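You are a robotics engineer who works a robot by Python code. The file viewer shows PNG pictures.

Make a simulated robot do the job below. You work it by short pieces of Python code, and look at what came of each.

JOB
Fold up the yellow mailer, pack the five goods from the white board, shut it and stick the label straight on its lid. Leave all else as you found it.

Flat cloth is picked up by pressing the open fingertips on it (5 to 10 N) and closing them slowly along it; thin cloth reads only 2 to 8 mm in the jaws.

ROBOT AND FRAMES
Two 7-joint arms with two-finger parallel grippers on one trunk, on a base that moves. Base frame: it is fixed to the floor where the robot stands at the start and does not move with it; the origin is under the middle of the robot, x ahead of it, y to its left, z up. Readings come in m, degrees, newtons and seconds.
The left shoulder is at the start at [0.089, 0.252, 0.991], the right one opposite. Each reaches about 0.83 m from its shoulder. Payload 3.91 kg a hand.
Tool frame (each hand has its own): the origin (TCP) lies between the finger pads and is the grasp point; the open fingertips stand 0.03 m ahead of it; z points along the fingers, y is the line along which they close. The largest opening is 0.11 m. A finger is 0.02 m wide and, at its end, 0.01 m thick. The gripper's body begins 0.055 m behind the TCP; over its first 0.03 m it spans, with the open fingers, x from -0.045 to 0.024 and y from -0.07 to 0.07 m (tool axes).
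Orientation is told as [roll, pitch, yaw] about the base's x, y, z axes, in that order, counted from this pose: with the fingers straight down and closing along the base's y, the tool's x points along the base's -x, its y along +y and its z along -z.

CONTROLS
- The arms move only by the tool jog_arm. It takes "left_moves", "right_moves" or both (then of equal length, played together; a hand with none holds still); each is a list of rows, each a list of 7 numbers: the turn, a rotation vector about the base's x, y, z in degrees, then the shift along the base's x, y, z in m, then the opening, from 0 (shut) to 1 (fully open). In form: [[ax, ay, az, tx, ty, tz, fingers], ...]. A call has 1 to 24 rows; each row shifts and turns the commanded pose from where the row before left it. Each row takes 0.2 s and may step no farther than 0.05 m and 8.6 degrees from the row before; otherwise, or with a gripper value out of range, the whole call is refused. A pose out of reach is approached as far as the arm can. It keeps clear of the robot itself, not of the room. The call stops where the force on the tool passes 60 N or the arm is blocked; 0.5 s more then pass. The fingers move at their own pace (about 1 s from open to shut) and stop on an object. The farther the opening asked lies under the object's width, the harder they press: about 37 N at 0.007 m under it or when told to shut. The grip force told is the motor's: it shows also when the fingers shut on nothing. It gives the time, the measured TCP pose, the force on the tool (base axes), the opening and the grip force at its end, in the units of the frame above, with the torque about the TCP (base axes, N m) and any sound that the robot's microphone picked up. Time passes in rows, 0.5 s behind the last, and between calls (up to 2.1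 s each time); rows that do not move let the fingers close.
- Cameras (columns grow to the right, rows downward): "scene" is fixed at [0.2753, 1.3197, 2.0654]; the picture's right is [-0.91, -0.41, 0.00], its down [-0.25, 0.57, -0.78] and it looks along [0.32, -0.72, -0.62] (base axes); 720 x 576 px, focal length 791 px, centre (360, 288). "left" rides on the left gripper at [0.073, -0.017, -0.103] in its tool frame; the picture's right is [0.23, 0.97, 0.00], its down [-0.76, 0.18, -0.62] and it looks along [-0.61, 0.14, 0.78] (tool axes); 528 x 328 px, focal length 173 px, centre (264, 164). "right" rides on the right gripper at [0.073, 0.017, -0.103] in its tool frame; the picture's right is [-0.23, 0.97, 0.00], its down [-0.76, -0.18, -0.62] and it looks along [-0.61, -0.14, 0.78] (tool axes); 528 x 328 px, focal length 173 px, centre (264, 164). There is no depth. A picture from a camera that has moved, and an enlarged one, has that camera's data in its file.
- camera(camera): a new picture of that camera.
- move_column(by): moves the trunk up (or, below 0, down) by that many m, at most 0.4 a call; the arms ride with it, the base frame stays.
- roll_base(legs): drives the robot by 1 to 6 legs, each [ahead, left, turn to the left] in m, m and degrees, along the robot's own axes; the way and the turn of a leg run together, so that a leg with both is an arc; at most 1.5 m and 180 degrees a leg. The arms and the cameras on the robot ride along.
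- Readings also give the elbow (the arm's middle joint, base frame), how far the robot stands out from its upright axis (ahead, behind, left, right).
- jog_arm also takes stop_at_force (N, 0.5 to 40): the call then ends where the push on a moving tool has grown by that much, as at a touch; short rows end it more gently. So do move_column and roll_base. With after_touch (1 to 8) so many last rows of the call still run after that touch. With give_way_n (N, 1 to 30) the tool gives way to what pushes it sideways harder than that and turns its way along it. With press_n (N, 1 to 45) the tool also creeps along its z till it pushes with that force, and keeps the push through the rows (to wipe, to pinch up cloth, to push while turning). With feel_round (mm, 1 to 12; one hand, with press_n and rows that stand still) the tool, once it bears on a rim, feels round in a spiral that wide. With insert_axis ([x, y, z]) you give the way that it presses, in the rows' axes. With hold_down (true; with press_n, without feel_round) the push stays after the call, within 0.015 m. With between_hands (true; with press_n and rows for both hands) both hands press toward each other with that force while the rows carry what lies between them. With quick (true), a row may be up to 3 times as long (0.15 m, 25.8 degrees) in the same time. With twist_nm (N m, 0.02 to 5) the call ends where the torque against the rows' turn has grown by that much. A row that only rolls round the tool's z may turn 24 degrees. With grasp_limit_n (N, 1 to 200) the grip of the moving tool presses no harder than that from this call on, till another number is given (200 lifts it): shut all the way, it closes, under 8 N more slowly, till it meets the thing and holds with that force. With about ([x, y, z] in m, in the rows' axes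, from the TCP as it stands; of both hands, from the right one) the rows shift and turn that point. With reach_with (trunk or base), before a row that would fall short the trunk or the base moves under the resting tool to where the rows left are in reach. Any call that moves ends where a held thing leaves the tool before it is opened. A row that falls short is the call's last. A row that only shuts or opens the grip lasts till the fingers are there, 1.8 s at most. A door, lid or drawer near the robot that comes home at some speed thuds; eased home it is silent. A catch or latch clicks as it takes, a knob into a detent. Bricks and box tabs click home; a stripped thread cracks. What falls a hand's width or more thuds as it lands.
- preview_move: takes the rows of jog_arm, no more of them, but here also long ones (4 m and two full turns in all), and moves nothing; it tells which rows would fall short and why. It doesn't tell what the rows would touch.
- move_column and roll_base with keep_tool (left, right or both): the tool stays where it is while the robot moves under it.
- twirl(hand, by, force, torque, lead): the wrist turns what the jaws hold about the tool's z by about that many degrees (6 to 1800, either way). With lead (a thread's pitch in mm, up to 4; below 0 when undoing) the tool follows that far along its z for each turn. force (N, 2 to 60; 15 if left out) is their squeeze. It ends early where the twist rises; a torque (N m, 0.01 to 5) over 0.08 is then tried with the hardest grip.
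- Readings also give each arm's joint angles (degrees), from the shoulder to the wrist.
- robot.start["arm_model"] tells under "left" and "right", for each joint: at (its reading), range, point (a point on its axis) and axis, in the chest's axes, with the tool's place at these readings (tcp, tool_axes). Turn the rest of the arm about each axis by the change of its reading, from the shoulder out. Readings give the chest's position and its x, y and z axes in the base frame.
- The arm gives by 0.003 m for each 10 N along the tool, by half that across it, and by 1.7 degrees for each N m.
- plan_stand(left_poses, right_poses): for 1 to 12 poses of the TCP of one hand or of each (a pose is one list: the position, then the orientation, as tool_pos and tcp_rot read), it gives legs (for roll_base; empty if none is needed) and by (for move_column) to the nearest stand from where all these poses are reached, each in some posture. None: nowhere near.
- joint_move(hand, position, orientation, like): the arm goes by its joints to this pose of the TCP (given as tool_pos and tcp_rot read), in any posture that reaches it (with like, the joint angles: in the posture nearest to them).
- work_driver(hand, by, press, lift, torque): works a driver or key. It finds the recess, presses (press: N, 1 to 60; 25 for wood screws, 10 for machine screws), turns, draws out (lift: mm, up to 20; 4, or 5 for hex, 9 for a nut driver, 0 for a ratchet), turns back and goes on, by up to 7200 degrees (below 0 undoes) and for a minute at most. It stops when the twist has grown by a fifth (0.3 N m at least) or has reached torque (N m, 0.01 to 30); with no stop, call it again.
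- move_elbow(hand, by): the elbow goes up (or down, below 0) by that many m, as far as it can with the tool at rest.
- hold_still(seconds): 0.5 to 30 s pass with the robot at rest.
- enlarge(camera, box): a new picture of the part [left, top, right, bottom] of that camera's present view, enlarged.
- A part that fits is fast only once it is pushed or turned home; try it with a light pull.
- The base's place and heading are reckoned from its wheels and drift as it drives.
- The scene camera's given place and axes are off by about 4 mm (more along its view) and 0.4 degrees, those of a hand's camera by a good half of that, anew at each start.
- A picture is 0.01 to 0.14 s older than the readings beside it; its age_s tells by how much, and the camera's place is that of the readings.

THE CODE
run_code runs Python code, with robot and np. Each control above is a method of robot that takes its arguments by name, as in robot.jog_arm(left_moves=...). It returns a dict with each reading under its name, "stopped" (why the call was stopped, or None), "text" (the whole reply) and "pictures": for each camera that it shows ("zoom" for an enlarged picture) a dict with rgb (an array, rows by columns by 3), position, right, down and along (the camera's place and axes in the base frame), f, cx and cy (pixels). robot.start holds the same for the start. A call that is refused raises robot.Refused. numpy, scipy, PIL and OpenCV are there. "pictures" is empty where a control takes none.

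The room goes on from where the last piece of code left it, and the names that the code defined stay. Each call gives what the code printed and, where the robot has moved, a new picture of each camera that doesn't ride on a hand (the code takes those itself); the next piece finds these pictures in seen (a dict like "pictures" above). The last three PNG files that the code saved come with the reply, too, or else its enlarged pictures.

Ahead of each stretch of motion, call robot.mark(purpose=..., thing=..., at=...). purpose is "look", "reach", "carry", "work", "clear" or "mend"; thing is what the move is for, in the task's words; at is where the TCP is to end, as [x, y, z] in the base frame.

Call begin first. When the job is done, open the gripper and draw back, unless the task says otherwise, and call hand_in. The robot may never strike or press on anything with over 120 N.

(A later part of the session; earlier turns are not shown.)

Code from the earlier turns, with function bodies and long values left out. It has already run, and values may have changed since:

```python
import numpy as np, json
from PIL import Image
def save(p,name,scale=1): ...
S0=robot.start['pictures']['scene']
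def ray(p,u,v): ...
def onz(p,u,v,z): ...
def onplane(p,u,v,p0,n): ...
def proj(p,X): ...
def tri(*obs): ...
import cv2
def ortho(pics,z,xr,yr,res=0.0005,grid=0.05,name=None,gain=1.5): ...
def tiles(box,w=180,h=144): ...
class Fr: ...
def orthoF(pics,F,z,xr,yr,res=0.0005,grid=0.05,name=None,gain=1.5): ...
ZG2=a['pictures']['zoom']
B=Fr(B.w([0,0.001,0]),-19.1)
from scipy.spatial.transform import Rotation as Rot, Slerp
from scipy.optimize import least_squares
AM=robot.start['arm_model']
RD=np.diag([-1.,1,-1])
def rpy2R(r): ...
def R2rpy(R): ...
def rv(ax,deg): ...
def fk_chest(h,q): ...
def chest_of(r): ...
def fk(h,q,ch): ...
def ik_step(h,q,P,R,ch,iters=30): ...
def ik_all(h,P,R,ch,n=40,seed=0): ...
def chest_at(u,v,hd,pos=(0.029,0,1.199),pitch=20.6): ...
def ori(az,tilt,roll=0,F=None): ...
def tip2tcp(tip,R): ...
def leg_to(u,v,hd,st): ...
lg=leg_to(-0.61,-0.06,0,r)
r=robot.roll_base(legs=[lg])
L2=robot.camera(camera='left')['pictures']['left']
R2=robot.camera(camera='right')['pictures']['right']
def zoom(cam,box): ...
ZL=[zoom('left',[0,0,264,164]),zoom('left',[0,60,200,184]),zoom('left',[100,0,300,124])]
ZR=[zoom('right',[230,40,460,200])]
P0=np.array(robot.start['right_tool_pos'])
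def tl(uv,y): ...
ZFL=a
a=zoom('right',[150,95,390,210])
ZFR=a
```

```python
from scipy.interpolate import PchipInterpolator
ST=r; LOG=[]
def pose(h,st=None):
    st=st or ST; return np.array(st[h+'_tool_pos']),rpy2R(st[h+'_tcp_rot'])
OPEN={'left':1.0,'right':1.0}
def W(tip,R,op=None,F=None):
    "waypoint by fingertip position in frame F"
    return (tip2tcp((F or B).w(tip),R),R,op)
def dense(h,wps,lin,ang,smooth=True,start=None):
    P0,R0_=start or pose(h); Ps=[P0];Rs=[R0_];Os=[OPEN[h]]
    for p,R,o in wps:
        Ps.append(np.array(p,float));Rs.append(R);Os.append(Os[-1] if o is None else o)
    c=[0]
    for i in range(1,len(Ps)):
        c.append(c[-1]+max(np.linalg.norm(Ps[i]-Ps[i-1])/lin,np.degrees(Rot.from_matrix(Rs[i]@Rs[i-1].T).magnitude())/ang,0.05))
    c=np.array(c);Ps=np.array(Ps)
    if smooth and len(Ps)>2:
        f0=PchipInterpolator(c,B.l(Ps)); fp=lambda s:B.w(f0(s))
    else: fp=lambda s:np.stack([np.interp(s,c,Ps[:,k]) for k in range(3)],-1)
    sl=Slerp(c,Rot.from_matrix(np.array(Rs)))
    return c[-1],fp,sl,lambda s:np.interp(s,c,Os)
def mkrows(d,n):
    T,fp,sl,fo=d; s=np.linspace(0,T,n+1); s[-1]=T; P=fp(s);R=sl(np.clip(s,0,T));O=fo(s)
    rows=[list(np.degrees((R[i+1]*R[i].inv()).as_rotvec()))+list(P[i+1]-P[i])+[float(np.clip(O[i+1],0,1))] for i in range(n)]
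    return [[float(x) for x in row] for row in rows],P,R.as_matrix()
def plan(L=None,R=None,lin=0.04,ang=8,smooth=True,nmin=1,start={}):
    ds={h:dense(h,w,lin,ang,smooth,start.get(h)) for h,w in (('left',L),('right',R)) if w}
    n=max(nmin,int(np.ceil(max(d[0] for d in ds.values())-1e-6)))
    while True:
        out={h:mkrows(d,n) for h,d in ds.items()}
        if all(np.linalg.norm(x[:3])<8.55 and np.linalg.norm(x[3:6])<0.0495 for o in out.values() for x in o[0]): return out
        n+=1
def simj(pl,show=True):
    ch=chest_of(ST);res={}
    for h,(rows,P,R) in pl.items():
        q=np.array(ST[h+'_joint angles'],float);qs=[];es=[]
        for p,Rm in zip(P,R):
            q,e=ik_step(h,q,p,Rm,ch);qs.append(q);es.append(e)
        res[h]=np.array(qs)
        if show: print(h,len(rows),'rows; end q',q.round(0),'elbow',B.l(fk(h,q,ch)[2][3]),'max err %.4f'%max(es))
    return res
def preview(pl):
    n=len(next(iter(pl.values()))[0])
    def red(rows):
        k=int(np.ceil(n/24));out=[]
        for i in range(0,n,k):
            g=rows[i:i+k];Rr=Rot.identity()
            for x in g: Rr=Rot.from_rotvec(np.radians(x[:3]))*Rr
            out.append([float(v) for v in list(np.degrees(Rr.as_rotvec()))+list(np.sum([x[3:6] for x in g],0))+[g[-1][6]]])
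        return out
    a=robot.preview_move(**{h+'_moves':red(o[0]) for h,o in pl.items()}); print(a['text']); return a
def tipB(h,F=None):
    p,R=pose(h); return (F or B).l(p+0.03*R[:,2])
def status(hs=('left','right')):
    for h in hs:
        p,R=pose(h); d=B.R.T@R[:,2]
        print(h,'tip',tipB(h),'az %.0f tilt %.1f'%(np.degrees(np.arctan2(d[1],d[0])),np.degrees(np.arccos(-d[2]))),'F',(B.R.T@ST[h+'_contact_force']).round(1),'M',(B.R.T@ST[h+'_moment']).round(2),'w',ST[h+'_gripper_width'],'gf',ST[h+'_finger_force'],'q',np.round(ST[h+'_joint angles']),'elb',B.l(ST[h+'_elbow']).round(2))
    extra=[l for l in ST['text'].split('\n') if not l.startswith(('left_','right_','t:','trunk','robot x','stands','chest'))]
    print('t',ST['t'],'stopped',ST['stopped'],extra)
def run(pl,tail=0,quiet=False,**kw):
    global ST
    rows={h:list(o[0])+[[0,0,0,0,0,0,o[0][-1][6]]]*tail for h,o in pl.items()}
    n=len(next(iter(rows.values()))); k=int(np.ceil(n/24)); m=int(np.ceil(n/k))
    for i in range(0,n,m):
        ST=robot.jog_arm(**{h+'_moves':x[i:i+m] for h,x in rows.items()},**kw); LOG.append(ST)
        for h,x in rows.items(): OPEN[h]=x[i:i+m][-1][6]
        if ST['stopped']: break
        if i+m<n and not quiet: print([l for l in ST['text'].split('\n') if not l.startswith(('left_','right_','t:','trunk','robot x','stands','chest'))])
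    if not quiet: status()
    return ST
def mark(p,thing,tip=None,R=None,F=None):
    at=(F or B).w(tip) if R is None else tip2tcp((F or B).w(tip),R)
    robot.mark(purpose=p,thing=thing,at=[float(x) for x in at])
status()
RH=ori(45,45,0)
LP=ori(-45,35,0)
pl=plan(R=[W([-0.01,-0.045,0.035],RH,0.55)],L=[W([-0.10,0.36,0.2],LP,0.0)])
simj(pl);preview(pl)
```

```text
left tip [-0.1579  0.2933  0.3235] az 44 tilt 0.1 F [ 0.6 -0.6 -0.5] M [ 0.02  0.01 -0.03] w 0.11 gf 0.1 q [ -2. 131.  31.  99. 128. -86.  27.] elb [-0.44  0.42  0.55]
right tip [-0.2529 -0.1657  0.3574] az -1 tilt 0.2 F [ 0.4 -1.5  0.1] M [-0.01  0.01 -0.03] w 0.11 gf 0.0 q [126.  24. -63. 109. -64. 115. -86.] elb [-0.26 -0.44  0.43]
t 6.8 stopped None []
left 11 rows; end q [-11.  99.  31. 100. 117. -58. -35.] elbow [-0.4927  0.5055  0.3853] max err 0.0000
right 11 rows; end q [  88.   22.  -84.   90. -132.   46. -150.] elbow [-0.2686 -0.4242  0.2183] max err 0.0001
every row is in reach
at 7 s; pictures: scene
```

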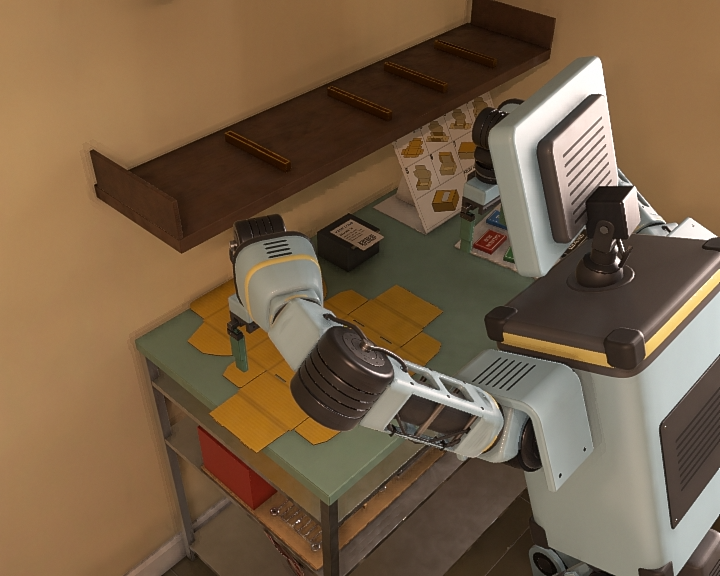

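```python
def oriD(az,tilt,cam=(-1,0,0),F=None):
    F=F or B; a=np.radians(az);t=np.radians(tilt)
    z=np.array([np.sin(t)*np.cos(a),np.sin(t)*np.sin(a),-np.cos(t)]);x=np.array(cam,float);x=x-z*(x@z);x/=np.linalg.norm(x)
    return F.R@np.stack([x,np.cross(z,x),z],1)
Xp=Fr(B.w([-0.14,0.10,0]),B.deg+25)
ch=chest_of(ST)
def seqtest(h,seq,F,q=None):
    q=np.array(ST[h+'_joint angles'],float) if q is None else q
    st=pose(h) if q is None else fk(h,q,ch)[:2]
    for nm,tip,R in seq:
        d=dense(h,[W(tip,R,None,F)],0.03,6,start=st); rows,P,Rs=mkrows(d,max(1,int(d[0])+1)); es=[]
        for p,Rm in zip(P,Rs): q,e=ik_step(h,q,p,Rm,ch);es.append(e)
        pts=fk(h,q,ch)[2]
        print(nm,q.round(0),'err %.3f'%max(es),'elb',B.l(pts[3]).round(2),'wr',B.l(pts[5]).round(2)); st=(P[-1],Rs[-1])
    return q
_=seqtest('left',[('pre',[0.2,0.22,0.05],oriD(-90,60,F=Xp)),('low',[0.2,0.21,-0.05],oriD(-90,70,F=Xp)),('under',[0.195,0.11,-0.05],oriD(-90,70,F=Xp)),
 ('45',[0.165,0.10,0.07],oriD(-95,70,F=Xp)),('90',[0.09,0.10,0.11],oriD(-108,70,F=Xp)),('120',[0.035,0.10,0.10],oriD(-110,55,F=Xp)),
 ('out',[0.035,0.23,0.15],oriD(-90,55,F=Xp)),('front',[-0.19,0.10,0.03],oriD(-40,50,(0,0,-1),F=Xp)),('front',[-0.14,0.08,-0.04],oriD(-40,55,(0,0,-1),F=Xp))],Xp)
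X0=Fr(B.w([-0.013,0.008,0]),B.deg-0.8)
q=seqtest('right',[('h0',[-0.01,-0.04,0.01],ori(15,42,0,X0))],X0)
q=seqtest('right',[('h1',[-0.01,-0.04,0.01],ori(15,42,0,Xp)),('h2',[0.01,-0.07,0.01],oriD(50,15,F=Xp))],Xp,q)
print('chest corner',B.l(onplane(seen['scene'],490,318,B.w([0,-0.072+0.16,0]),B.R[:,1])))
```

```text
pre [-66. 110.  57.  68. 164. -56. -12.] err 0.034 elb [-0.41  0.48  0.33] wr [-0.14  0.53  0.2 ]
low [-66. 111.  48.  76. 164. -41. -13.] err 0.109 elb [-0.41  0.48  0.33] wr [-0.16  0.5   0.15]
under [-66. 120.  48.  80. 164. -31.  -5.] err 0.109 elb [-0.36  0.45  0.33] wr [-0.12  0.41  0.15]
45 [-66. 114.  60.  81. 164. -46.  -5.] err 0.107 elb [-0.39  0.47  0.33] wr [-0.12  0.43  0.2 ]
90 [-66. 110.  64.  88. 164. -58.  -6.] err 0.051 elb [-0.41  0.48  0.33] wr [-0.13  0.42  0.21]
120 [-59. 107.  57. 101. 151. -51.  10.] err 0.027 elb [-0.43  0.49  0.35] wr [-0.17  0.38  0.23]
out [-49.  78.  62. 110. 135. -58.  17.] err 0.000 elb [-0.59  0.51  0.31] wr [-0.28  0.49  0.28]
front [-39.  12. -14. 144. -20. -23.  15.] err 0.079 elb [-0.82  0.25  0.15] wr [-0.54  0.15  0.09]
front [-26.  10.  -9. 142.   1. -39.  -1.] err 0.068 elb [-0.77  0.24  0.09] wr [-0.47  0.16  0.09]
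h0 [  94.   10.  -98.   89. -148.   66. -101.] err 0.000 elb [-0.25 -0.36  0.24] wr [-0.17 -0.07  0.17]
h1 [  94.    7. -102.   99. -148.   59. -110.] err 0.000 elb [-0.25 -0.34  0.24] wr [-0.24 -0.04  0.17]
h2 [  98.   -1.  -93.   71. -101.   69. -132.] err 0.000 elb [-0.24 -0.29  0.26] wr [-0.12 -0.01  0.22]
chest corner [-0.4294  0.088   0.429 ]
at 7 s; pictures: none, as the robot has not moved
```

```python
LH0=ori(0,18,0,X0)
o=ik_all('left',tip2tcp(X0.w([0.02,0.02,0.06]),LH0),LH0,ch,60)
for mg,q in o[:14]: print(round(mg),q.round(0),B.l(fk('left',q,ch)[2][3]).round(2))
Lseq=[('hold',[0.02,0.02,0.005],ori(0,18,0,Xp)),('pre',[0.2,0.22,0.05],oriD(-90,60,F=Xp)),('low',[0.2,0.21,-0.05],oriD(-90,70,F=Xp)),('under',[0.195,0.11,-0.05],oriD(-90,70,F=Xp)),
 ('45',[0.165,0.10,0.07],oriD(-95,70,F=Xp)),('90',[0.09,0.10,0.11],oriD(-108,70,F=Xp)),('120',[0.035,0.10,0.10],oriD(-110,55,F=Xp)),
 ('out',[0.035,0.23,0.15],oriD(-90,55,F=Xp)),('earF',[-0.1,0.18,0.04],oriD(-90,45,F=Xp)),('side',[0,0.25,-0.03],oriD(-90,60,F=Xp)),('straddle',[0,0.12,0.03],oriD(-90,0,F=Xp))]
for br in (1,-1):
    q=[q for mg,q in o if q[5]*br>0 and q[1]<90 and q[2]<0][0]
    print('start',q.round(0)); seqtest('left',Lseq,Xp,q)
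```

```text
44 [ 111.   22. -103.   82. -105.   69. -116.] [-0.24  0.27  0.33]
40 [ 105.   23.  -93.   82. -111.   75. -118.] [-0.24  0.28  0.3 ]
29 [  92.   22.  -74.   82. -123.   86. -123.] [-0.25  0.27  0.24]
28 [ 121.   19. -119.   82.   86.  -58.   66.] [-0.23  0.26  0.38]
25 [ 88.  20. -68.  82.  52. -90.  54.] [-0.25  0.27  0.23]
22 [  85.   19.  -62.   82. -132.   93. -128.] [-0.26  0.26  0.21]
22 [ 84.  19. -62.  82.  48. -93.  51.] [-0.26  0.26  0.21]
17 [ 78.  15. -51.  82.  39. -98.  46.] [-0.27  0.24  0.18]
16 [  77.   14.  -49.   82. -143.   99. -135.] [-0.27  0.23  0.17]
16 [ 77.  14. -49.  82.  37. -99.  44.] [-0.27  0.23  0.17]
15 [  77.   13.  -48.   82. -144.  100. -136.] [-0.27  0.23  0.17]
15 [  76.   13.  -47.   82. -145.  100. -136.] [-0.27  0.23  0.17]
8 [  62.  -15.   -8.   82.  -11. -107.   10.] [-0.32  0.09  0.12]
7 [  62.  -16.   -6.   82.  -12. -107.    9.] [-0.32  0.08  0.12]
start [ 111.   22. -103.   82. -105.   69. -116.]
hold [ 108.   41. -109.  115. -120.   76.  -73.] err 0.000 elb [-0.28  0.37  0.32] wr [-0.19  0.1   0.21]
pre [  51.   42.    9.   58.  -90.   95. -172.] err 0.005 elb [-0.4   0.4   0.14] wr [-0.13  0.55  0.16]
low [  41.   32.   20.   53.  -96.   90. -172.] err 0.069 elb [-0.43  0.36  0.09] wr [-0.18  0.53  0.04]
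under [  45.   26.   11.   56.  -96.   83. -172.] err 0.069 elb [-0.41  0.33  0.08] wr [-0.13  0.46  0.03]
45 [  49.   30.    9.   68.  -88.   92. -165.] err 0.049 elb [-0.39  0.35  0.1 ] wr [-0.1   0.45  0.15]
90 [  45.   32.   10.   82.  -81.  102. -154.] err 0.000 elb [-0.41  0.36  0.1 ] wr [-0.13  0.43  0.19]
120 [  38.   36.    7.  101.  -87.  102. -139.] err 0.000 elb [-0.44  0.38  0.09] wr [-0.17  0.38  0.23]
out [  21.   42.   35.  110.  -82.  102. -141.] err 0.000 elb [-0.53  0.41  0.1 ] wr [-0.28  0.49  0.28]
earF [  -3.   25.   32.  136. -100.   97. -142.] err 0.000 elb [-0.65  0.34  0.06] wr [-0.37  0.36  0.2 ]
side [   8.   27.   35.   97.  -90.   97. -172.] err 0.000 elb [-0.59  0.35  0.05] wr [-0.33  0.5   0.08]
straddle [  50.   44.  -30.  119. -122.  115. -108.] err 0.000 elb [-0.41  0.4   0.14] wr [-0.19  0.21  0.25]
start [ 121.   19. -119.   82.   86.  -58.   66.]
hold [ 123.   34. -129.  115.   66.  -63.  114.] err 0.000 elb [-0.27  0.34  0.38] wr [-0.19  0.1   0.21]
pre [ 91.  67. -97.  56. 164. -67. -16.] err 0.000 elb [-0.4   0.47  0.28] wr [-0.13  0.56  0.16]
low [ 73.  39. -73.   5. 162. -92. -32.] err 0.006 elb [-0.33  0.36  0.18] wr [-0.14  0.56  0.03]
under [ 76.  29. -73.   2. 160. -87. -30.] err 0.011 elb [-0.3   0.31  0.17] wr [-0.09  0.48  0.02]
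45 [  87.   30.  -76.    2.  156. -103.  -21.] err 0.057 elb [-0.27  0.32  0.22] wr [-0.04  0.49  0.12]
90 [  90.   29.  -90.    2.  164. -115.  -18.] err 0.091 elb [-0.27  0.31  0.23] wr [-0.02  0.47  0.14]
120 [  92.   25. -105.    2.  164. -115.  -13.] err 0.143 elb [-0.26  0.29  0.23] wr [0.   0.44 0.15]
out [  93.   44. -100.    2.  164. -115.  -21.] err 0.183 elb [-0.3   0.39  0.26] wr [-0.1   0.61  0.2 ]
earF [  70.   34.  -94.    2.  164. -115.  -34.] err 0.260 elb [-0.33  0.34  0.15] wr [-0.15  0.52 -0.01]
side [  61.   42.  -53.    2.  141. -115.  -42.] err 0.260 elb [-0.37  0.38  0.15] wr [-0.23  0.6  -0.03]
straddle [  95.    6.  -35.    2.   37. -113.   21.] err 0.203 elb [-0.23  0.19  0.27] wr [0.06 0.23 0.18]
at 7 s; pictures: none, as the robot has not moved
```

```python
def ik_step(h,q,P,R,ch,iters=30,ns=0.0):
    q=np.array(q,float);rg=np.array(AM[h]['range']);mid=rg.mean(1);hf=(rg[:,1]-rg[:,0])/2
    for it in range(iters):
        p,Rc,pts,axs=fk(h,q,ch)
        e=np.r_[P-p,0.2*Rot.from_matrix(R@Rc.T).as_rotvec()]
        if np.linalg.norm(e)<2e-4 and (it>2 or not ns): break
        J=np.vstack([np.cross(axs,p-pts).T,0.2*axs.T])
        w=np.ones(7)
        for k in range(3):
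            Jw=J*w; Ji=Jw.T@np.linalg.inv(Jw@Jw.T+1e-4*np.eye(6)); dq=np.degrees(w*(Ji@e))
            if ns and it<3:
                g=-((q-mid)/hf)**5*30; dn=(np.eye(7)-np.linalg.pinv(J)@J)@g; dq=dq+np.clip(dn,-ns,ns)
            bad=((q>=rg[:,1]-0.01)&(dq>0))|((q<=rg[:,0]+0.01)&(dq<0))
            if not (bad&(w>0)).any(): break
            w[bad]=0
        s=np.abs(dq).max()
        if s>12: dq*=12/s
        q=np.clip(q+dq,rg[:,0],rg[:,1])
    return q,np.linalg.norm(e)
def seqtest(h,seq,F,q=None):
    ch=chest_of(ST)
    q=np.array(ST[h+'_joint angles'],float) if q is None else q
    st=fk(h,q,ch)[:2]
    for nm,tip,R in seq:
        d=dense(h,[W(tip,R,None,F)],0.03,6,start=st); rows,P,Rs=mkrows(d,max(1,int(d[0])+1)); es=[]
        for p,Rm in zip(P,Rs): q,e=ik_step(h,q,p,Rm,ch,ns=2);es.append(e)
        pts=fk(h,q,ch)[2]
        print(nm,q.round(0),'err %.3f'%max(es),'elb',B.l(pts[3]).round(2),'wr',B.l(pts[5]).round(2)); st=(P[-1],Rs[-1])
    return q
Pg=tip2tcp(X0.w([0.02,0.02,0.07]),LH0)
qg,e=ik_step('left',[105,23,-93,82,69,-75,62],Pg,LH0,ch);print(qg,e)
qa=np.array(ST['left_joint angles'])
for s in np.linspace(0,1,9):
    p,R,pts,_=fk('left',qa+(qg-qa)*s,ch);print(round(s,2),B.l(p).round(2),'wr',B.l(pts[5]).round(2),'elb',B.l(pts[3]).round(2))
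Xp=Fr(B.w([-0.15,0.10,0]),B.deg+25)
Lseq=[('hold',[0.02,0.02,0.005],ori(0,18,0,Xp)),('pre',[0.2,0.20,0.04],oriD(-85,45,F=Xp)),('low',[0.2,0.19,-0.03],oriD(-85,45,F=Xp)),('under',[0.195,0.115,-0.05],oriD(-88,68,F=Xp)),
 ('45',[0.165,0.10,0.07],oriD(-95,65,F=Xp)),('90',[0.09,0.10,0.11],oriD(-108,65,F=Xp)),('120',[0.035,0.10,0.10],oriD(-110,55,F=Xp)),
 ('out',[0.035,0.23,0.15],oriD(-90,55,F=Xp)),('earF',[-0.1,0.18,0.04],oriD(-90,45,F=Xp)),('side',[0,0.25,-0.03],oriD(-90,60,F=Xp)),('straddle',[0,0.12,0.03],oriD(-90,0,F=Xp))]
_=seqtest('left',Lseq,Xp,qg)
```

```text
[105.4252  23.2334 -92.602   82.397   69.9974 -75.9319  62.2262] 6.027369602350713e-05
0.0 [-0.16  0.29  0.35] wr [-0.16  0.29  0.54] elb [-0.44  0.42  0.54]
0.12 [-0.17  0.41  0.33] wr [-0.19  0.42  0.52] elb [-0.5   0.47  0.5 ]
0.25 [-0.19  0.47  0.27] wr [-0.22  0.5   0.45] elb [-0.53  0.5   0.42]
0.38 [-0.18  0.47  0.18] wr [-0.21  0.52  0.36] elb [-0.52  0.51  0.35]
0.5 [-0.15  0.42  0.1 ] wr [-0.17  0.49  0.28] elb [-0.48  0.5   0.28]
0.62 [-0.1   0.33  0.06] wr [-0.12  0.4   0.23] elb [-0.42  0.47  0.24]
0.75 [-0.06  0.22  0.05] wr [-0.07  0.28  0.23] elb [-0.35  0.42  0.23]
0.88 [-0.03  0.11  0.06] wr [-0.05  0.15  0.25] elb [-0.28  0.35  0.26]
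1.0 [-0.    0.03  0.1 ] wr [-0.06  0.03  0.28] elb [-0.24  0.28  0.31]
hold [ 94.  44. -93. 117.  55. -86. 103.] err 0.000 elb [-0.3   0.39  0.26] wr [-0.2   0.1   0.21]
pre [ 66.  68. -53.  73. 120. -62.  13.] err 0.000 elb [-0.43  0.48  0.25] wr [-0.13  0.5   0.2 ]
low [ 54.  58. -37.  65. 110. -64.   9.] err 0.000 elb [-0.43  0.45  0.19] wr [-0.13  0.49  0.13]
under [ 50.  37. -13.  48. 109. -75.  -7.] err 0.000 elb [-0.4   0.37  0.12] wr [-0.11  0.47  0.03]
45 [ 47.  43.  -8.  74. 105. -80.  18.] err 0.000 elb [-0.41  0.4   0.13] wr [-0.11  0.45  0.16]
90 [ 44.  50. -10.  87. 114. -85.  25.] err 0.000 elb [-0.44  0.43  0.15] wr [-0.14  0.43  0.2 ]
120 [ 37.  58. -12. 103. 111. -78.  36.] err 0.000 elb [-0.47  0.46  0.17] wr [-0.18  0.38  0.23]
out [ -3.  60.  36. 112. 114. -79.  32.] err 0.000 elb [-0.59  0.48  0.19] wr [-0.29  0.49  0.28]
earF [-22.  47.  31. 137.  88. -69.  40.] err 0.000 elb [-0.68  0.44  0.16] wr [-0.38  0.36  0.2 ]
side [ -6.  44.  24.  98. 108. -76.   4.] err 0.000 elb [-0.63  0.42  0.12] wr [-0.34  0.5   0.08]
straddle [ 67.  58. -54. 121.  70. -99.  81.] err 0.000 elb [-0.4   0.45  0.21] wr [-0.2   0.21  0.25]
at 7 s; pictures: none, as the robot has not moved
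```

```python
Pg=tip2tcp(X0.w([0.02,0.02,0.12]),LH0)
qg,e=ik_step('left',qg,Pg,LH0,ch)
mark('reach','yellow mailer',[0.02,0.02,0.005],LH0,X0)
ST=robot.joint_move(hand='left',position=[float(x) for x in Pg],orientation=[float(x) for x in R2rpy(LH0)],like=[float(x) for x in qg]); status()
L3=robot.camera(camera='left')['pictures']['left']; save(L3,'l.png',2)
ZL3=[zoom('left',[0,0,264,164]),zoom('left',[264,0,528,164]),zoom('left',[132,40,396,204])]
ST3=ST
S3=robot.camera(camera='scene')['pictures']['scene']
ZS3=zoom('scene',[200,200,420,376])
```

```text
left tip [0.0068 0.0298 0.1188] az -0 tilt 18.2 F [-0.1  0.8  0.2] M [0.03 0.   0.01] w 0.11 gf 0.1 q [107.  24. -87.  84.  71. -82.  61.] elb [-0.24  0.28  0.33]
right tip [-0.2545 -0.1643  0.3579] az -46 tilt 0.1 F [ 0.  -0.3 -0.3] M [ 0.02  0.01 -0.02] w 0.11 gf 0.0 q [126.  24. -63. 109. -64. 115. -86.] elb [-0.26 -0.44  0.44]
t 11.8 stopped None []
at 12 s; pictures: scene, l.png
```

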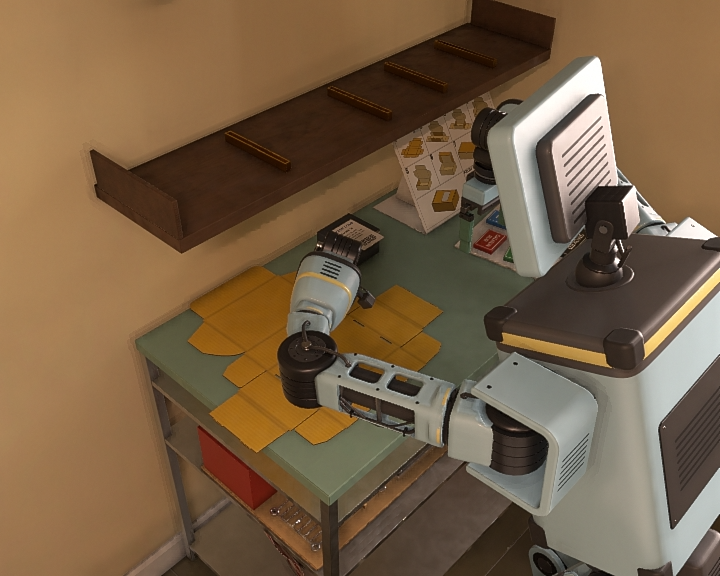

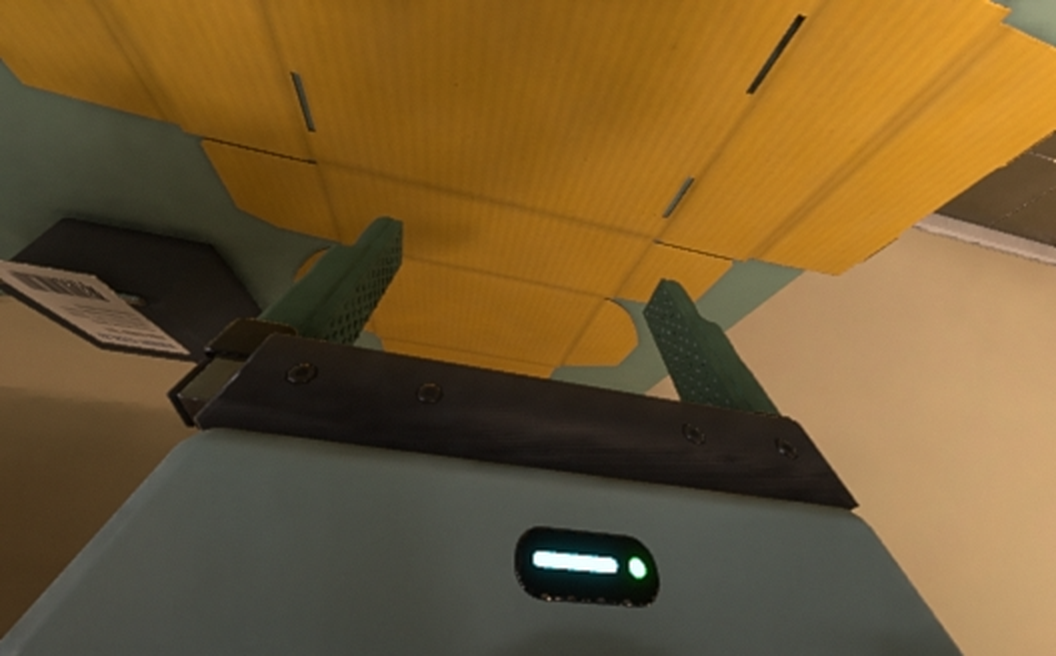

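```python
LH0=ori(0,8,0,X0)
run(plan(L=[W([0.03,0.035,0.025],LH0,1,X0)],lin=0.03),quiet=True)
L4=robot.camera(camera='left')['pictures']['left'];ST4=ST; ZL4=[zoom('left',[132,40,396,204])]
run(plan(L=[W([0.03,0.035,-0.012],LH0,1,X0)],lin=0.003),stop_at_force=5)
```

```text
left tip [0.018  0.0407 0.0108] az 0 tilt 8.0 F [-0.7  0.2  1.1] M [-0.02  0.03 -0.02] w 0.11 gf 0.0 q [ 99.  18. -89.  66.  75. -77.  49.] elb [-0.23  0.25  0.27]
right tip [-0.2535 -0.1637  0.3585] az -46 tilt 0.1 F [-1.  -0.2  0. ] M [0.01 0.01 0.  ] w 0.11 gf 0.1 q [126.  24. -63. 109. -64. 115. -86.] elb [-0.27 -0.44  0.44]
t 15.1 stopped stopped in row 8 (left hand): the force on the tool changed by as much as was asked; the commanded pose now lies on the row's line, as far along as the tool got ["left joints allow a turn about the tool's z of: [220.0, -160.0]", "stopped in row 8 (left hand): the force on the tool changed by as much as was asked; the commanded pose now lies on the row's line, as far along as the tool got"]
at 15 s; pictures: scene, 056_zoom.png
```

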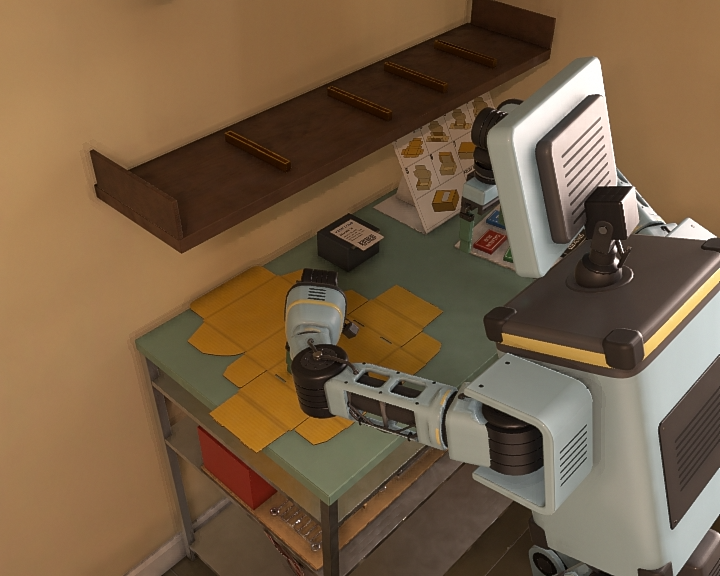

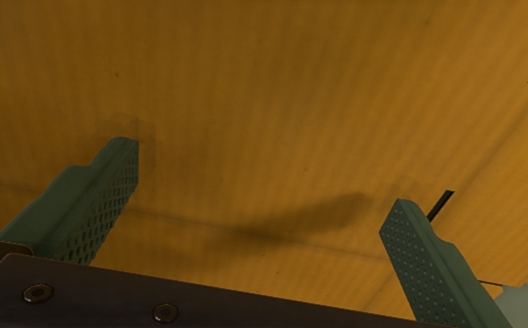

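```python
B1=Fr(B.o.copy(),B.deg)   # old frame, for the earlier measurements
i3=orthoF([L3]+ZL3,B1,0.0094,(-0.12,0.40),(-0.33,0.33),res=0.0005,name='a.png')
```

```text
at 15 s; pictures: a.png
```

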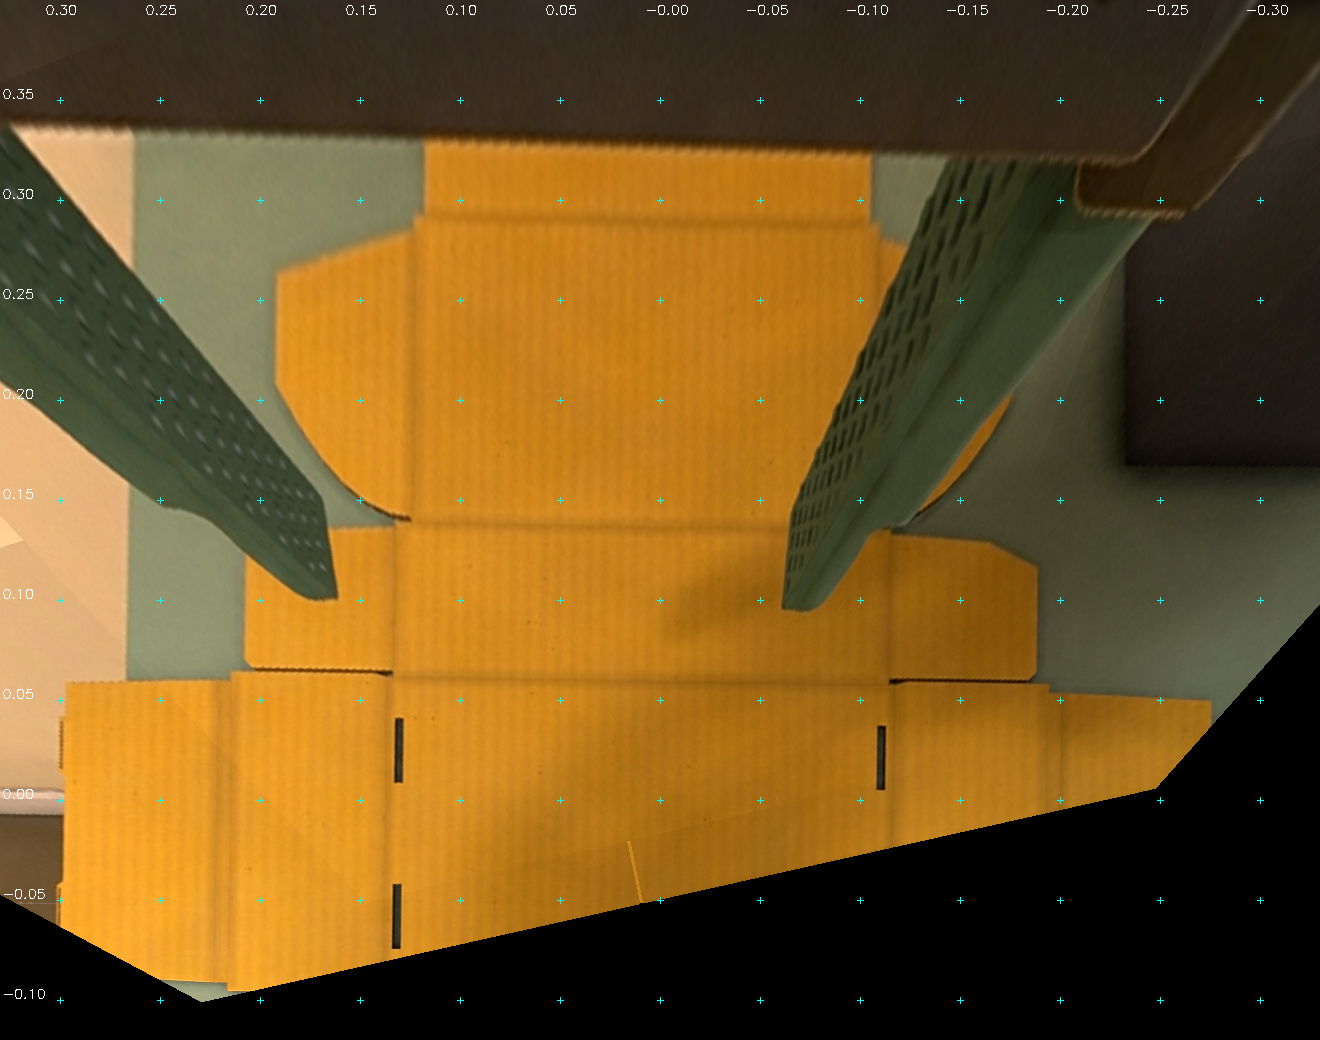

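```python
B0=Fr([0.8434,0.1809,0.853],-18.9)
MP={'BL':(0.0425,0.123),'FL':(-0.0425,0.123),'BR':(0.0425,-0.123),'FR':(-0.0425,-0.123),'RB':(0.0748,-0.292),'RF':(-0.0748,-0.292),'LB':(0.0748,0.292),'LF':(-0.0748,0.292),
 'WL':(-0.1582,0.1267),'WR':(-0.1582,-0.1267),'TL':(0.3165,0.119),'TR':(0.3165,-0.119),'DL':(0.2855,0.1885),'DR':(0.2855,-0.1885)}
def o2w(F,z,u1,c,rw): return F.w([u1-rw*0.0005,0.33-c*0.0005,z])
OBS=[]
for k,(c,rw) in dict(BL=(413,753),FL=(412,923),BR=(905,755),FR=(904,925),RB=(1244,692),RF=(1241,990),LB=(76,689),LF=(73,987),WL=(402,1156),WR=(909,1158),TL=(425,206),TR=(901,207),DL=(287,269),DR=(1039,270)).items(): OBS.append(('scene',S0,k,o2w(B0,0.003,0.42,c,rw)))
for k,(c,rw) in dict(FL=(400,615),BR=(894,454),FR=(891.5,623),RB=(1232,396),LB=(65,377),LF=(60,674),WL=(389,848),WR=(895,855)).items(): OBS.append(('left',L2,k,o2w(B1,0.003,0.25,c,rw)))
for k,(c,rw) in dict(FL=(393,598),BR=(888.5,431),FR=(887.5,601),RB=(1228,372),RF=(1226,669),LB=(57,361),LF=(54,657),WL=(386,829),WR=(894,834)).items(): OBS.append(('right',R2,k,o2w(B1,0.003,0.25,c,rw)))
for k,(c,rw) in dict(BL=(399,750),FL=(397,916),BR=(881,757),RB=(1211,701),LB=(66,683),TL=(415,216),TR=(879,224),DL=(278,272)).items(): OBS.append(('left',L3,k,o2w(B1,0.0094,0.40,c,rw)))
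def cmat(p): return np.stack([p['right'],p['down'],p['along']],1)
def corr(p,d):
    C=cmat(p); q=dict(p); q['position']=np.array(p['position'])+C@d[:3]; C2=C@Rot.from_rotvec(d[3:]).as_matrix()
    q['right'],q['down'],q['along']=C2.T; return q
ST2=r
FING={'left':(ZFL,[((0.01,-0.055),(224,142)),((-0.01,-0.055),(225,237)),((0.01,0.055),(795,271)),((-0.01,0.055),(754,345))]),
 'right':(ZFR,[((0.01,-0.055),(241,294)),((-0.01,-0.055),(277,364)),((0.01,0.055),(791,179)),((-0.01,0.055),(792,268))])}
def res(x,show=False):
    D={'left':x[0:6],'right':x[6:12],'scene':x[12:18]}; F=Fr(B1.w([x[18],x[19],0.0094+x[20]]),B1.deg+x[21]); s=x[22]; out=[]
    jit={id(L2):x[26:32],id(R2):x[32:38],id(L3):x[38:44],id(S0):np.zeros(6)}
    for cam,p,k,Xo in OBS:
        uv=proj(p,Xo); Xm=F.w([MP[k][0]*s,MP[k][1]*s,0]); e=onz(corr(p,D[cam]+jit[id(p)]),*uv,Xm[2])-Xm
        out+=list(e[:2]/0.0006)
        if show: print(cam,k,(e[:2]*1000).round(1),end='; ')
    for cam,(Z,pts) in FING.items():
        P,Rt=pose(cam,ST2)
        for (a,b),uv in pts:
            e=proj(corr(Z,D[cam]),P+Rt@[a*(1+x[23]),b+np.sign(b)*x[24],0.03+x[25]])-np.array(uv)/2
            out+=list(e/1.5)
            if show: print(cam,'f',e.round(1),end='; ')
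    sg=np.r_[[0.0024]*3,[0.004]*3,[0.0024]*3,[0.004]*3,[0.015]*3,[0.012]*3,1,1,0.0007,10,1e3,0.1,0.0005,0.0007,[0.0005]*3,[0.0012]*3,[0.0005]*3,[0.0012]*3,[0.0005]*3,[0.0012]*3]
    return np.r_[out,x/sg]
x0=np.zeros(44);x0[22]=1
sol=least_squares(res,x0,x_scale='jac');x=sol.x;res(x,True);print()
print('L',x[:3]*1000,np.degrees(x[3:6]));print('R',x[6:9]*1000,np.degrees(x[9:12]));print('S',x[12:15]*1000,np.degrees(x[15:18]));print(x[18:26],sol.cost)
```

```text
scene BL [ 0.5 -0.2]; scene FL [ 0.3 -0.3]; scene BR [ 0.2 -0.1]; scene FR [ 0.1 -0.3]; scene RB [-0.1 -0.1]; scene RF [ 0.5 -0.1]; scene LB [-0.2  0. ]; scene LF [0.2 0.3]; scene WL [-0.5  0.4]; scene WR [-0.7  0.2]; scene TL [ 0.2 -0. ]; scene TR [0.2 0.1]; scene DL [-0.7 -0.5]; scene DR [-0.   0.5]; left FL [ 0.4 -0.2]; left BR [-0.1 -0.2]; left FR [ 0.3 -0.2]; left RB [-0.6 -0.2]; left LB [-0.4  0.3]; left LF [0.6 0.2]; left WL [-0.3  0.2]; left WR [0.1 0.3]; right FL [-0.1  0.7]; right BR [0.4 0.1]; right FR [ 0.4 -0.2]; right RB [-0.9  0.3]; right RF [ 0.3 -0.4]; right LB [-0.8  0.5]; right LF [ 1.  -0.1]; right WL [-0.1 -0.7]; right WR [-0.3 -0.5]; left BL [ 0.1 -0.1]; left FL [ 0.4 -0.5]; left BR [0.4 0. ]; left RB [-0.6  0.2]; left LB [-0.6  0.4]; left TL [-0.4  0.1]; left TR [0.3 0.3]; left DL [ 0.3 -0.3]; left f [1.1 0.2]; left f [-0.1 -0.6]; left f [-0.2 -0.7]; left f [-0.5 -0.1]; right f [-0.6 -0. ]; right f [0.2 0.8]; right f [ 0.  -0.2]; right f [-0.6 -0.8]; 
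L [-3.105  -0.0127  0.0476] [-0.1162  0.09   -0.3235]
R [-1.4418 -4.4078 -2.5307] [-0.0395 -0.0479 -0.0122]
S [-0.8055 -0.8298 -2.142 ] [-0.2646  0.2836  0.2726]
[-0.0164  0.0067 -0.0007 -0.5242  0.9892 -0.0413  0.0005 -0.0007] 24.44802009162541
at 15 s; pictures: none, as the robot has not moved
```

```python
CAL={'left':x[0:6].copy(),'right':x[6:12].copy(),'scene':x[12:18].copy()}
o_=B1.w([x[18],x[19],0]);o_[2]=0.859; B=Fr(o_,B1.deg+x[21]); X0=Fr(B.o,B.deg)
def cam(c): return corr(robot.camera(camera=c)['pictures'][c],CAL[c])
def zoom(c,box): return corr(robot.enlarge(camera=c,box=[int(b) for b in box])['pictures']['zoom'],CAL[c])
Xp=Fr(B.w([-0.135,0.095,0]),B.deg+25)
P,R=pose('left'); tl_=X0.l(P+0.03*R[:,2]); print(tl_)
LH1=ori(0,8,0,Xp)
mark('carry','yellow mailer',tl_,LH1,Xp)
run(plan(L=[W(tl_+[0,0,-0.003],LH0,1,X0)],lin=0.002),quiet=True); status(['left'])
pl=plan(L=[W(tl_+[0,0,-0.003],LH1,1,Xp)],lin=0.015,ang=3)
run(pl,press_n=12)
R5=cam('right'); save(R5,'r.png',2); L5=cam('left'); save(L5,'l.png',2)
```

```text
[0.0341 0.0343 0.0048]
left tip [0.0341 0.0342 0.0047] az -0 tilt 8.2 F [ 1.8 -1.9  5.1] M [ 0.08 -0.08  0.01] w 0.1099 gf 0.0 q [ 99.  18. -89.  66.  75. -77.  49.] elb [-0.22  0.24  0.27]
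t 15.7 stopped None ["left joints allow a turn about the tool's z of: [220.0, -130.0]"]
left tip [-0.1134  0.1386  0.0057] az 24 tilt 8.3 F [ 4.7 -1.9 17.2] M [ 0.23  0.11 -0.18] w 0.1096 gf 0.0 q [ 93.  47. -88. 110.  67. -84.  90.] elb [-0.3   0.39  0.26]
right tip [-0.2366 -0.1735  0.3521] az -0 tilt 0.1 F [-0.2 -0.4 -0.2] M [-0.02 -0.02 -0.02] w 0.11 gf 0.0 q [126.  24. -63. 109. -64. 115. -86.] elb [-0.25 -0.44  0.43]
t 18.8 stopped None ["left joints allow a turn about the tool's z of: [270.0, -100.0]"]
at 19 s; pictures: scene, r.png, l.png
```

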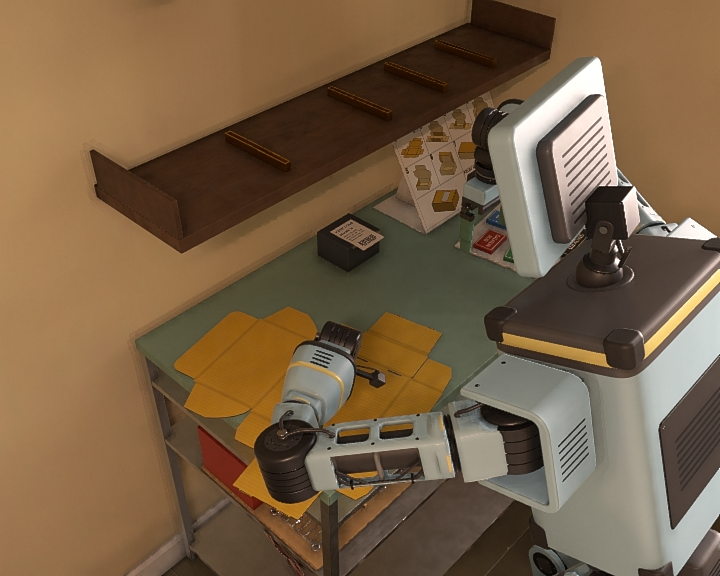

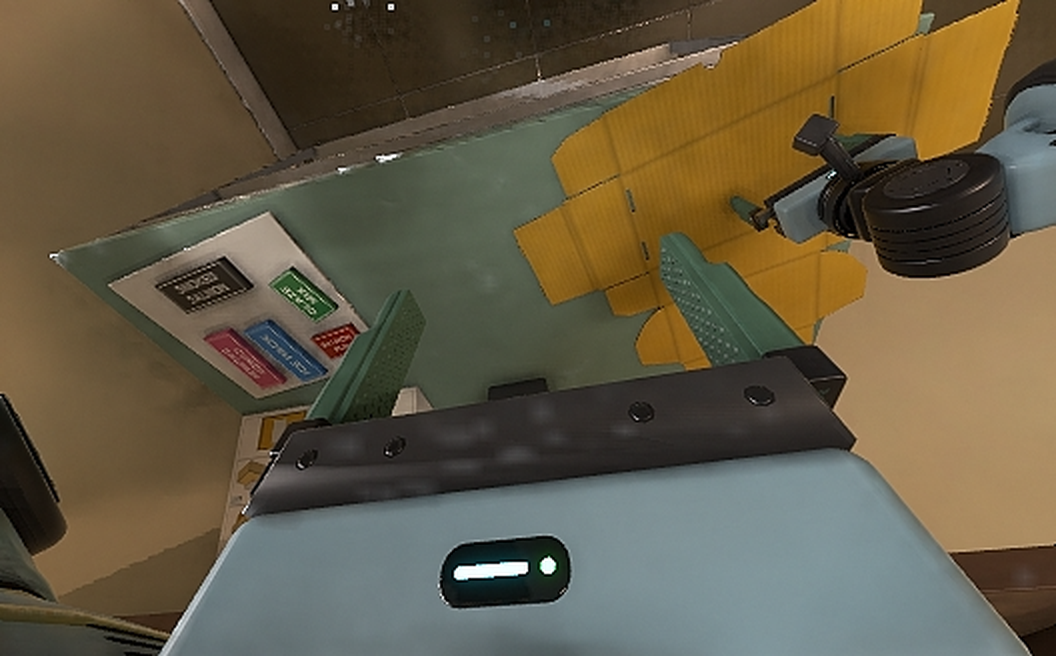

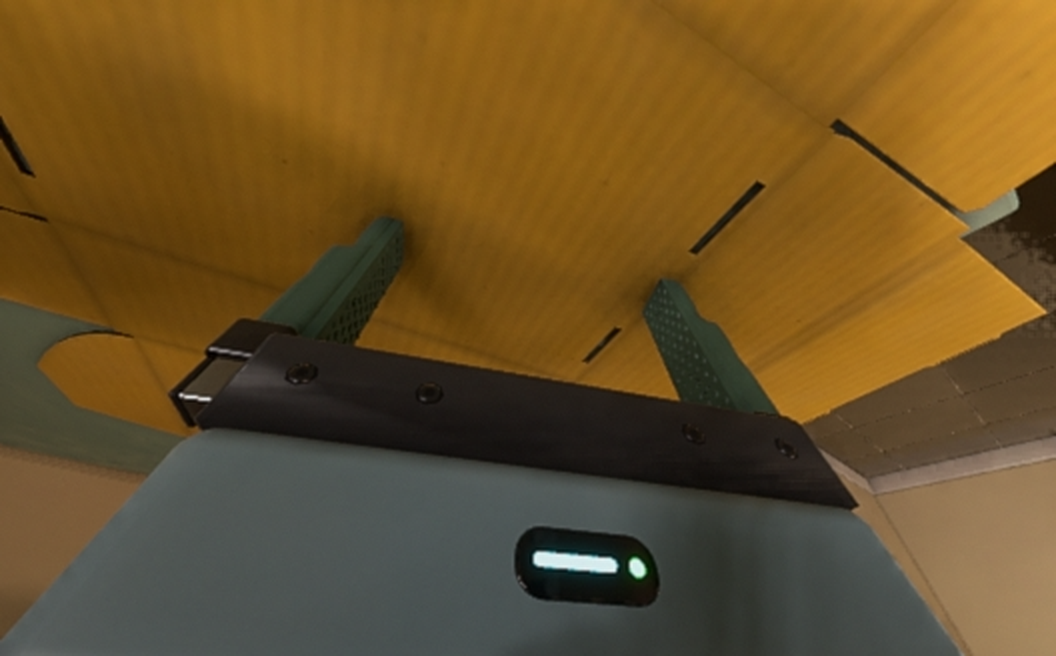

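```python
S_=0.989
def mir(p): return [(a,-b) for a,b in p]
def sym(p): return p+mir(p)[::-1]
earB=[(0.0835,0.1267),(0.0835,0.199),(0.087,0.2027),(0.1415,0.2027),(0.154,0.178),(0.1575,0.1267)]
earF=[(-a,b) for a,b in earB]
dust=[(0.162,0.1185),(0.163,0.131),(0.172,0.148),(0.195,0.168),(0.2275,0.1885),(0.2855,0.1885),(0.309,0.1185)]
PAN={'bot':(None,None,sym([(-0.08,0.129),(0.08,0.129)])),
 'F':('bot',((-0.08,0),(0,1)),sym([(-0.1582,0.1267),(-0.08,0.1267)])),
 'Bk':('bot',((0.08,0),(0,-1)),sym([(0.08,0.1267),(0.16,0.1267)])),
 'lid':('Bk',((0.16,0),(0,-1)),sym([(0.16,0.1185),(0.3165,0.1185)])),
 'tuck':('lid',((0.3165,0),(0,-1)),sym([(0.3165,0.114),(0.372,0.114),(0.384,0.107),(0.39,0.094)]))}
for nm,sg in (('L',1),('R',-1)):
    f=(lambda p:p) if sg>0 else mir
    PAN['eF'+nm]=('F',((0,sg*0.1267),(sg,0)),f(earF)); PAN['eB'+nm]=('Bk',((0,sg*0.1267),(sg,0)),f(earB))
    PAN['d'+nm]=('lid',((0,sg*0.1185),(sg,0)),f(dust))
    PAN['s'+nm]=('bot',((0,sg*0.129),(sg,0)),f([(-0.0815,0.129),(0.0815,0.129),(0.0815,0.209),(-0.0815,0.209)]))
    PAN['t'+nm]=('s'+nm,((0,sg*0.209),(sg,0)),f([(-0.0772,0.209),(0.0772,0.209),(0.0772,0.216),(-0.0772,0.216)]))
    PAN['i'+nm]=('t'+nm,((0,sg*0.216),(sg,0)),f([(-0.0772,0.216),(0.0772,0.216),(0.0748,0.292),(-0.0748,0.292)]))
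HZ=0.003
def panels(ang):
    T={};out={}
    for k,(par,hg,poly) in PAN.items():
        if par is None: T[k]=(np.eye(3),np.zeros(3))
        else:
            Rp,tp=T[par];p=np.array([hg[0][0]*S_,hg[0][1]*S_,HZ]);Rk=rv([hg[1][0],hg[1][1],0],ang.get(k,0)+1e-9)
            T[k]=(Rp@Rk,tp+Rp@(p-Rk@p))
        Rk,tk=T[k]; out[k]=np.array([[a*S_,b*S_,0.003] for a,b in poly])@Rk.T+tk
    for i,(a,b) in enumerate([(1,1),(1,-1),(-1,1),(-1,-1)]):
        out['slot%d'%i]=np.array([[a*u*S_,b*v*S_,0.003] for u,v in [(0.026,0.1207),(0.059,0.1207),(0.059,0.1253),(0.026,0.1253)]])
    return out
def overlay(p,F,ang,name=None,scale=2,gain=1.4,extra=[],only=None):
    im=np.clip(cv2.resize(p['rgb'],None,fx=scale,fy=scale,interpolation=cv2.INTER_CUBIC)*float(gain),0,255).astype(np.uint8)
    polys=[F.w(v) for k,v in panels(ang).items() if only is None or k in only] if ang is not None else []
    for Wp in polys+list(extra):
        for i in range(len(Wp)):
            seg=Wp[i]+np.linspace(0,1,12)[:,None]*(Wp[(i+1)%len(Wp)]-Wp[i]); seg=seg[(seg-p['position'])@p['along']>0.01]
            if len(seg)>1:
                uv=np.clip(proj(p,seg)*scale-0.5,-5000,5000); cv2.polylines(im,[np.round(uv*16).astype(np.int32)],False,(0,255,255),1,cv2.LINE_AA,4)
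    if name: Image.fromarray(im).save(name)
    return im
def fitF(F,obs,z=0.003):
    A=np.array([m for m,_,_ in obs],float)[:,:2]; Q=np.array([B.l(onz(p,uv[0],uv[1],B.o[2]+z))[:2] for _,p,uv in obs])
    def f(x):
        a=np.radians(x[2]);Rm=np.array([[np.cos(a),-np.sin(a)],[np.sin(a),np.cos(a)]]);return (A@Rm.T+x[:2]-Q).ravel()
    s=least_squares(f,np.r_[B.l(F.o)[:2],F.deg-B.deg]);print('pose',s.x,'res mm',(s.fun*1000).round(1)); return Fr(B.w([s.x[0],s.x[1],0]),B.deg+s.x[2])
s=S_
X=fitF(Xp,[((-0.026*s,0.123*s),L5,(695/2,251/2)),((-0.059*s,0.123*s),L5,(760/2,184/2)),((0.026*s,0.123*s),L5,(617/2,328/2)),((0.059*s,0.123*s),L5,(587/2,361/2)),((0.059*s,-0.123*s),L5,(29/2,174/2))])
ZR5=zoom('right',[250,0,528,190]); overlay(ZR5,X,{},'a.png')
ZS5=zoom('scene',[160,280,470,528]); overlay(ZS5,X,{},'b.png',1.5,extra=[B.w([[-0.247,0.265,0],[0.371,0.265,0],[0.371,-0.9,0],[-0.247,-0.9,0]])])
```

```text
pose [-0.1099  0.0699 12.2005] res mm [ 0.4  0.1 -1.4  0.2 -1.   0.6  1.4 -0.2  0.5 -0.7]
at 19 s; pictures: a.png, b.png
```

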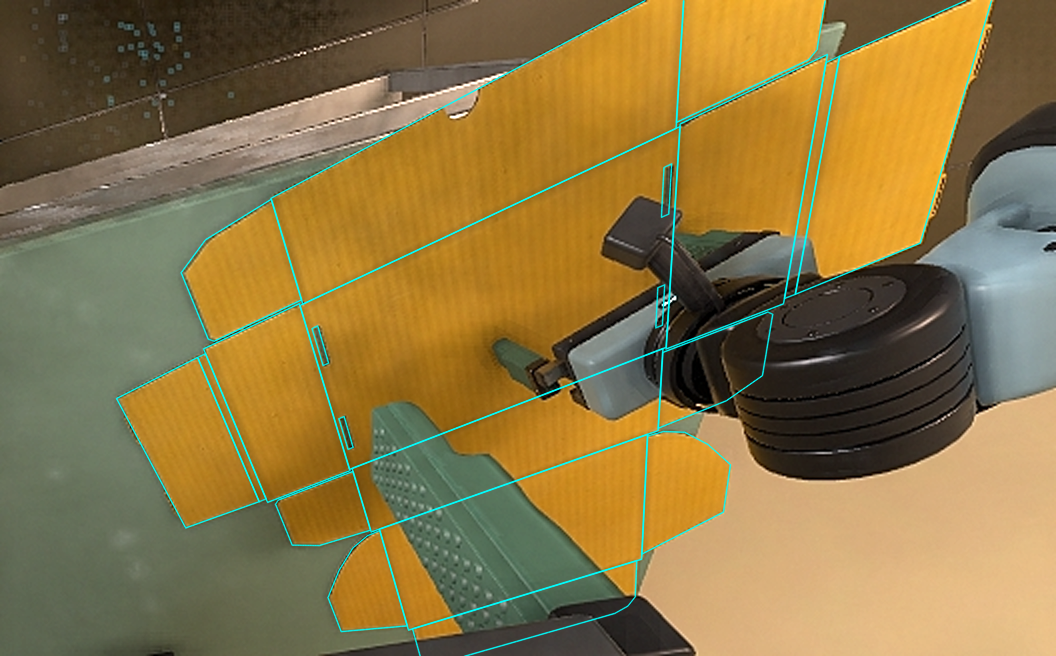

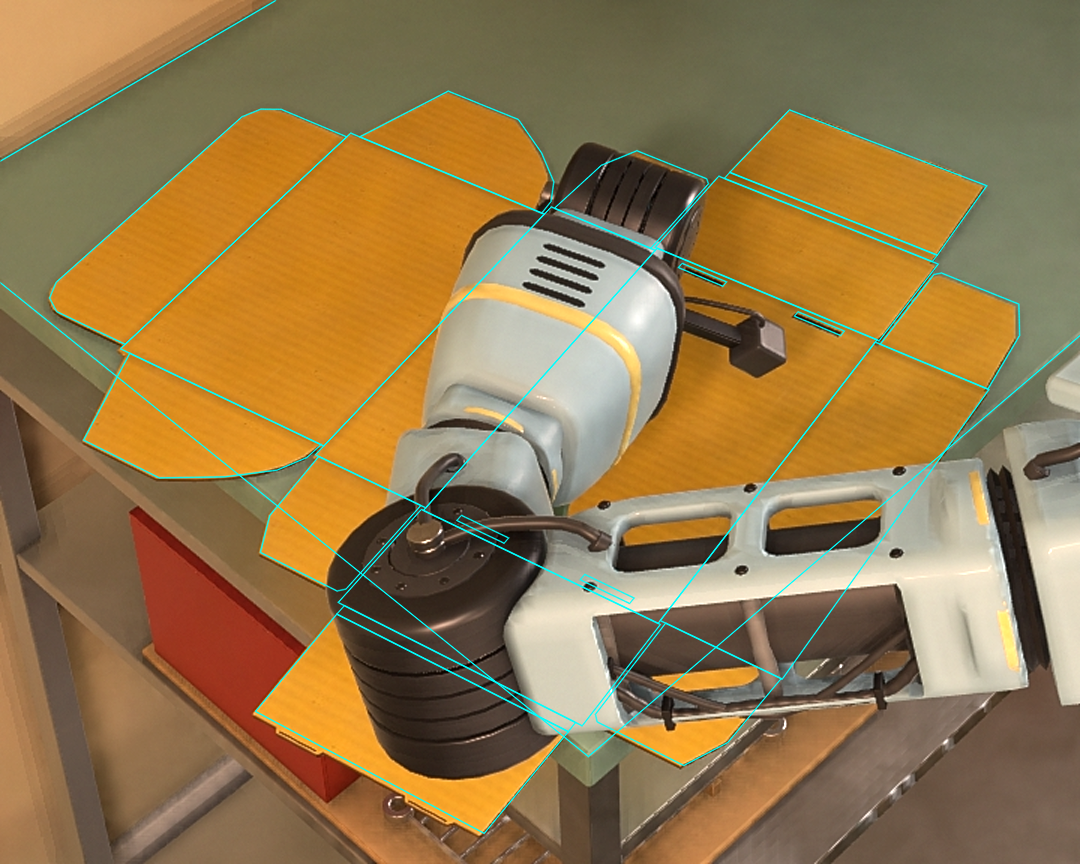

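```python
t=tipB('left'); P,R=pose('left')
tg=t+[-0.045,0.04,-0.002]; Rn=rv([0,0,1],14)@R
mark('carry','yellow mailer',tg,Rn)
run(plan(L=[W(tg,Rn,1)],lin=0.006,ang=1.5),press_n=15)
L5=cam('left'); save(L5,'l.png',2)
ZS5=zoom('scene',[160,290,470,538]); save(ZS5,'b.png',1.5)
```

```text
left tip [-0.1605  0.178   0.0053] az 37 tilt 8.1 F [ 5.  -3.6 15.9] M [ 0.2   0.19 -0.2 ] w 0.1096 gf 0.0 q [ 90.  55. -86. 120.  66. -86. 104.] elb [-0.34  0.43  0.26]
right tip [-0.2364 -0.1735  0.352 ] az -0 tilt 0.1 F [-0.1  0.5 -0.2] M [-0.01 -0.01 -0.01] w 0.11 gf 0.1 q [126.  24. -63. 109. -64. 115. -86.] elb [-0.25 -0.44  0.43]
t 21.2 stopped None ["left joints allow a turn about the tool's z of: [280.0, -70.0]"]
at 21 s; pictures: scene, l.png, b.png
```

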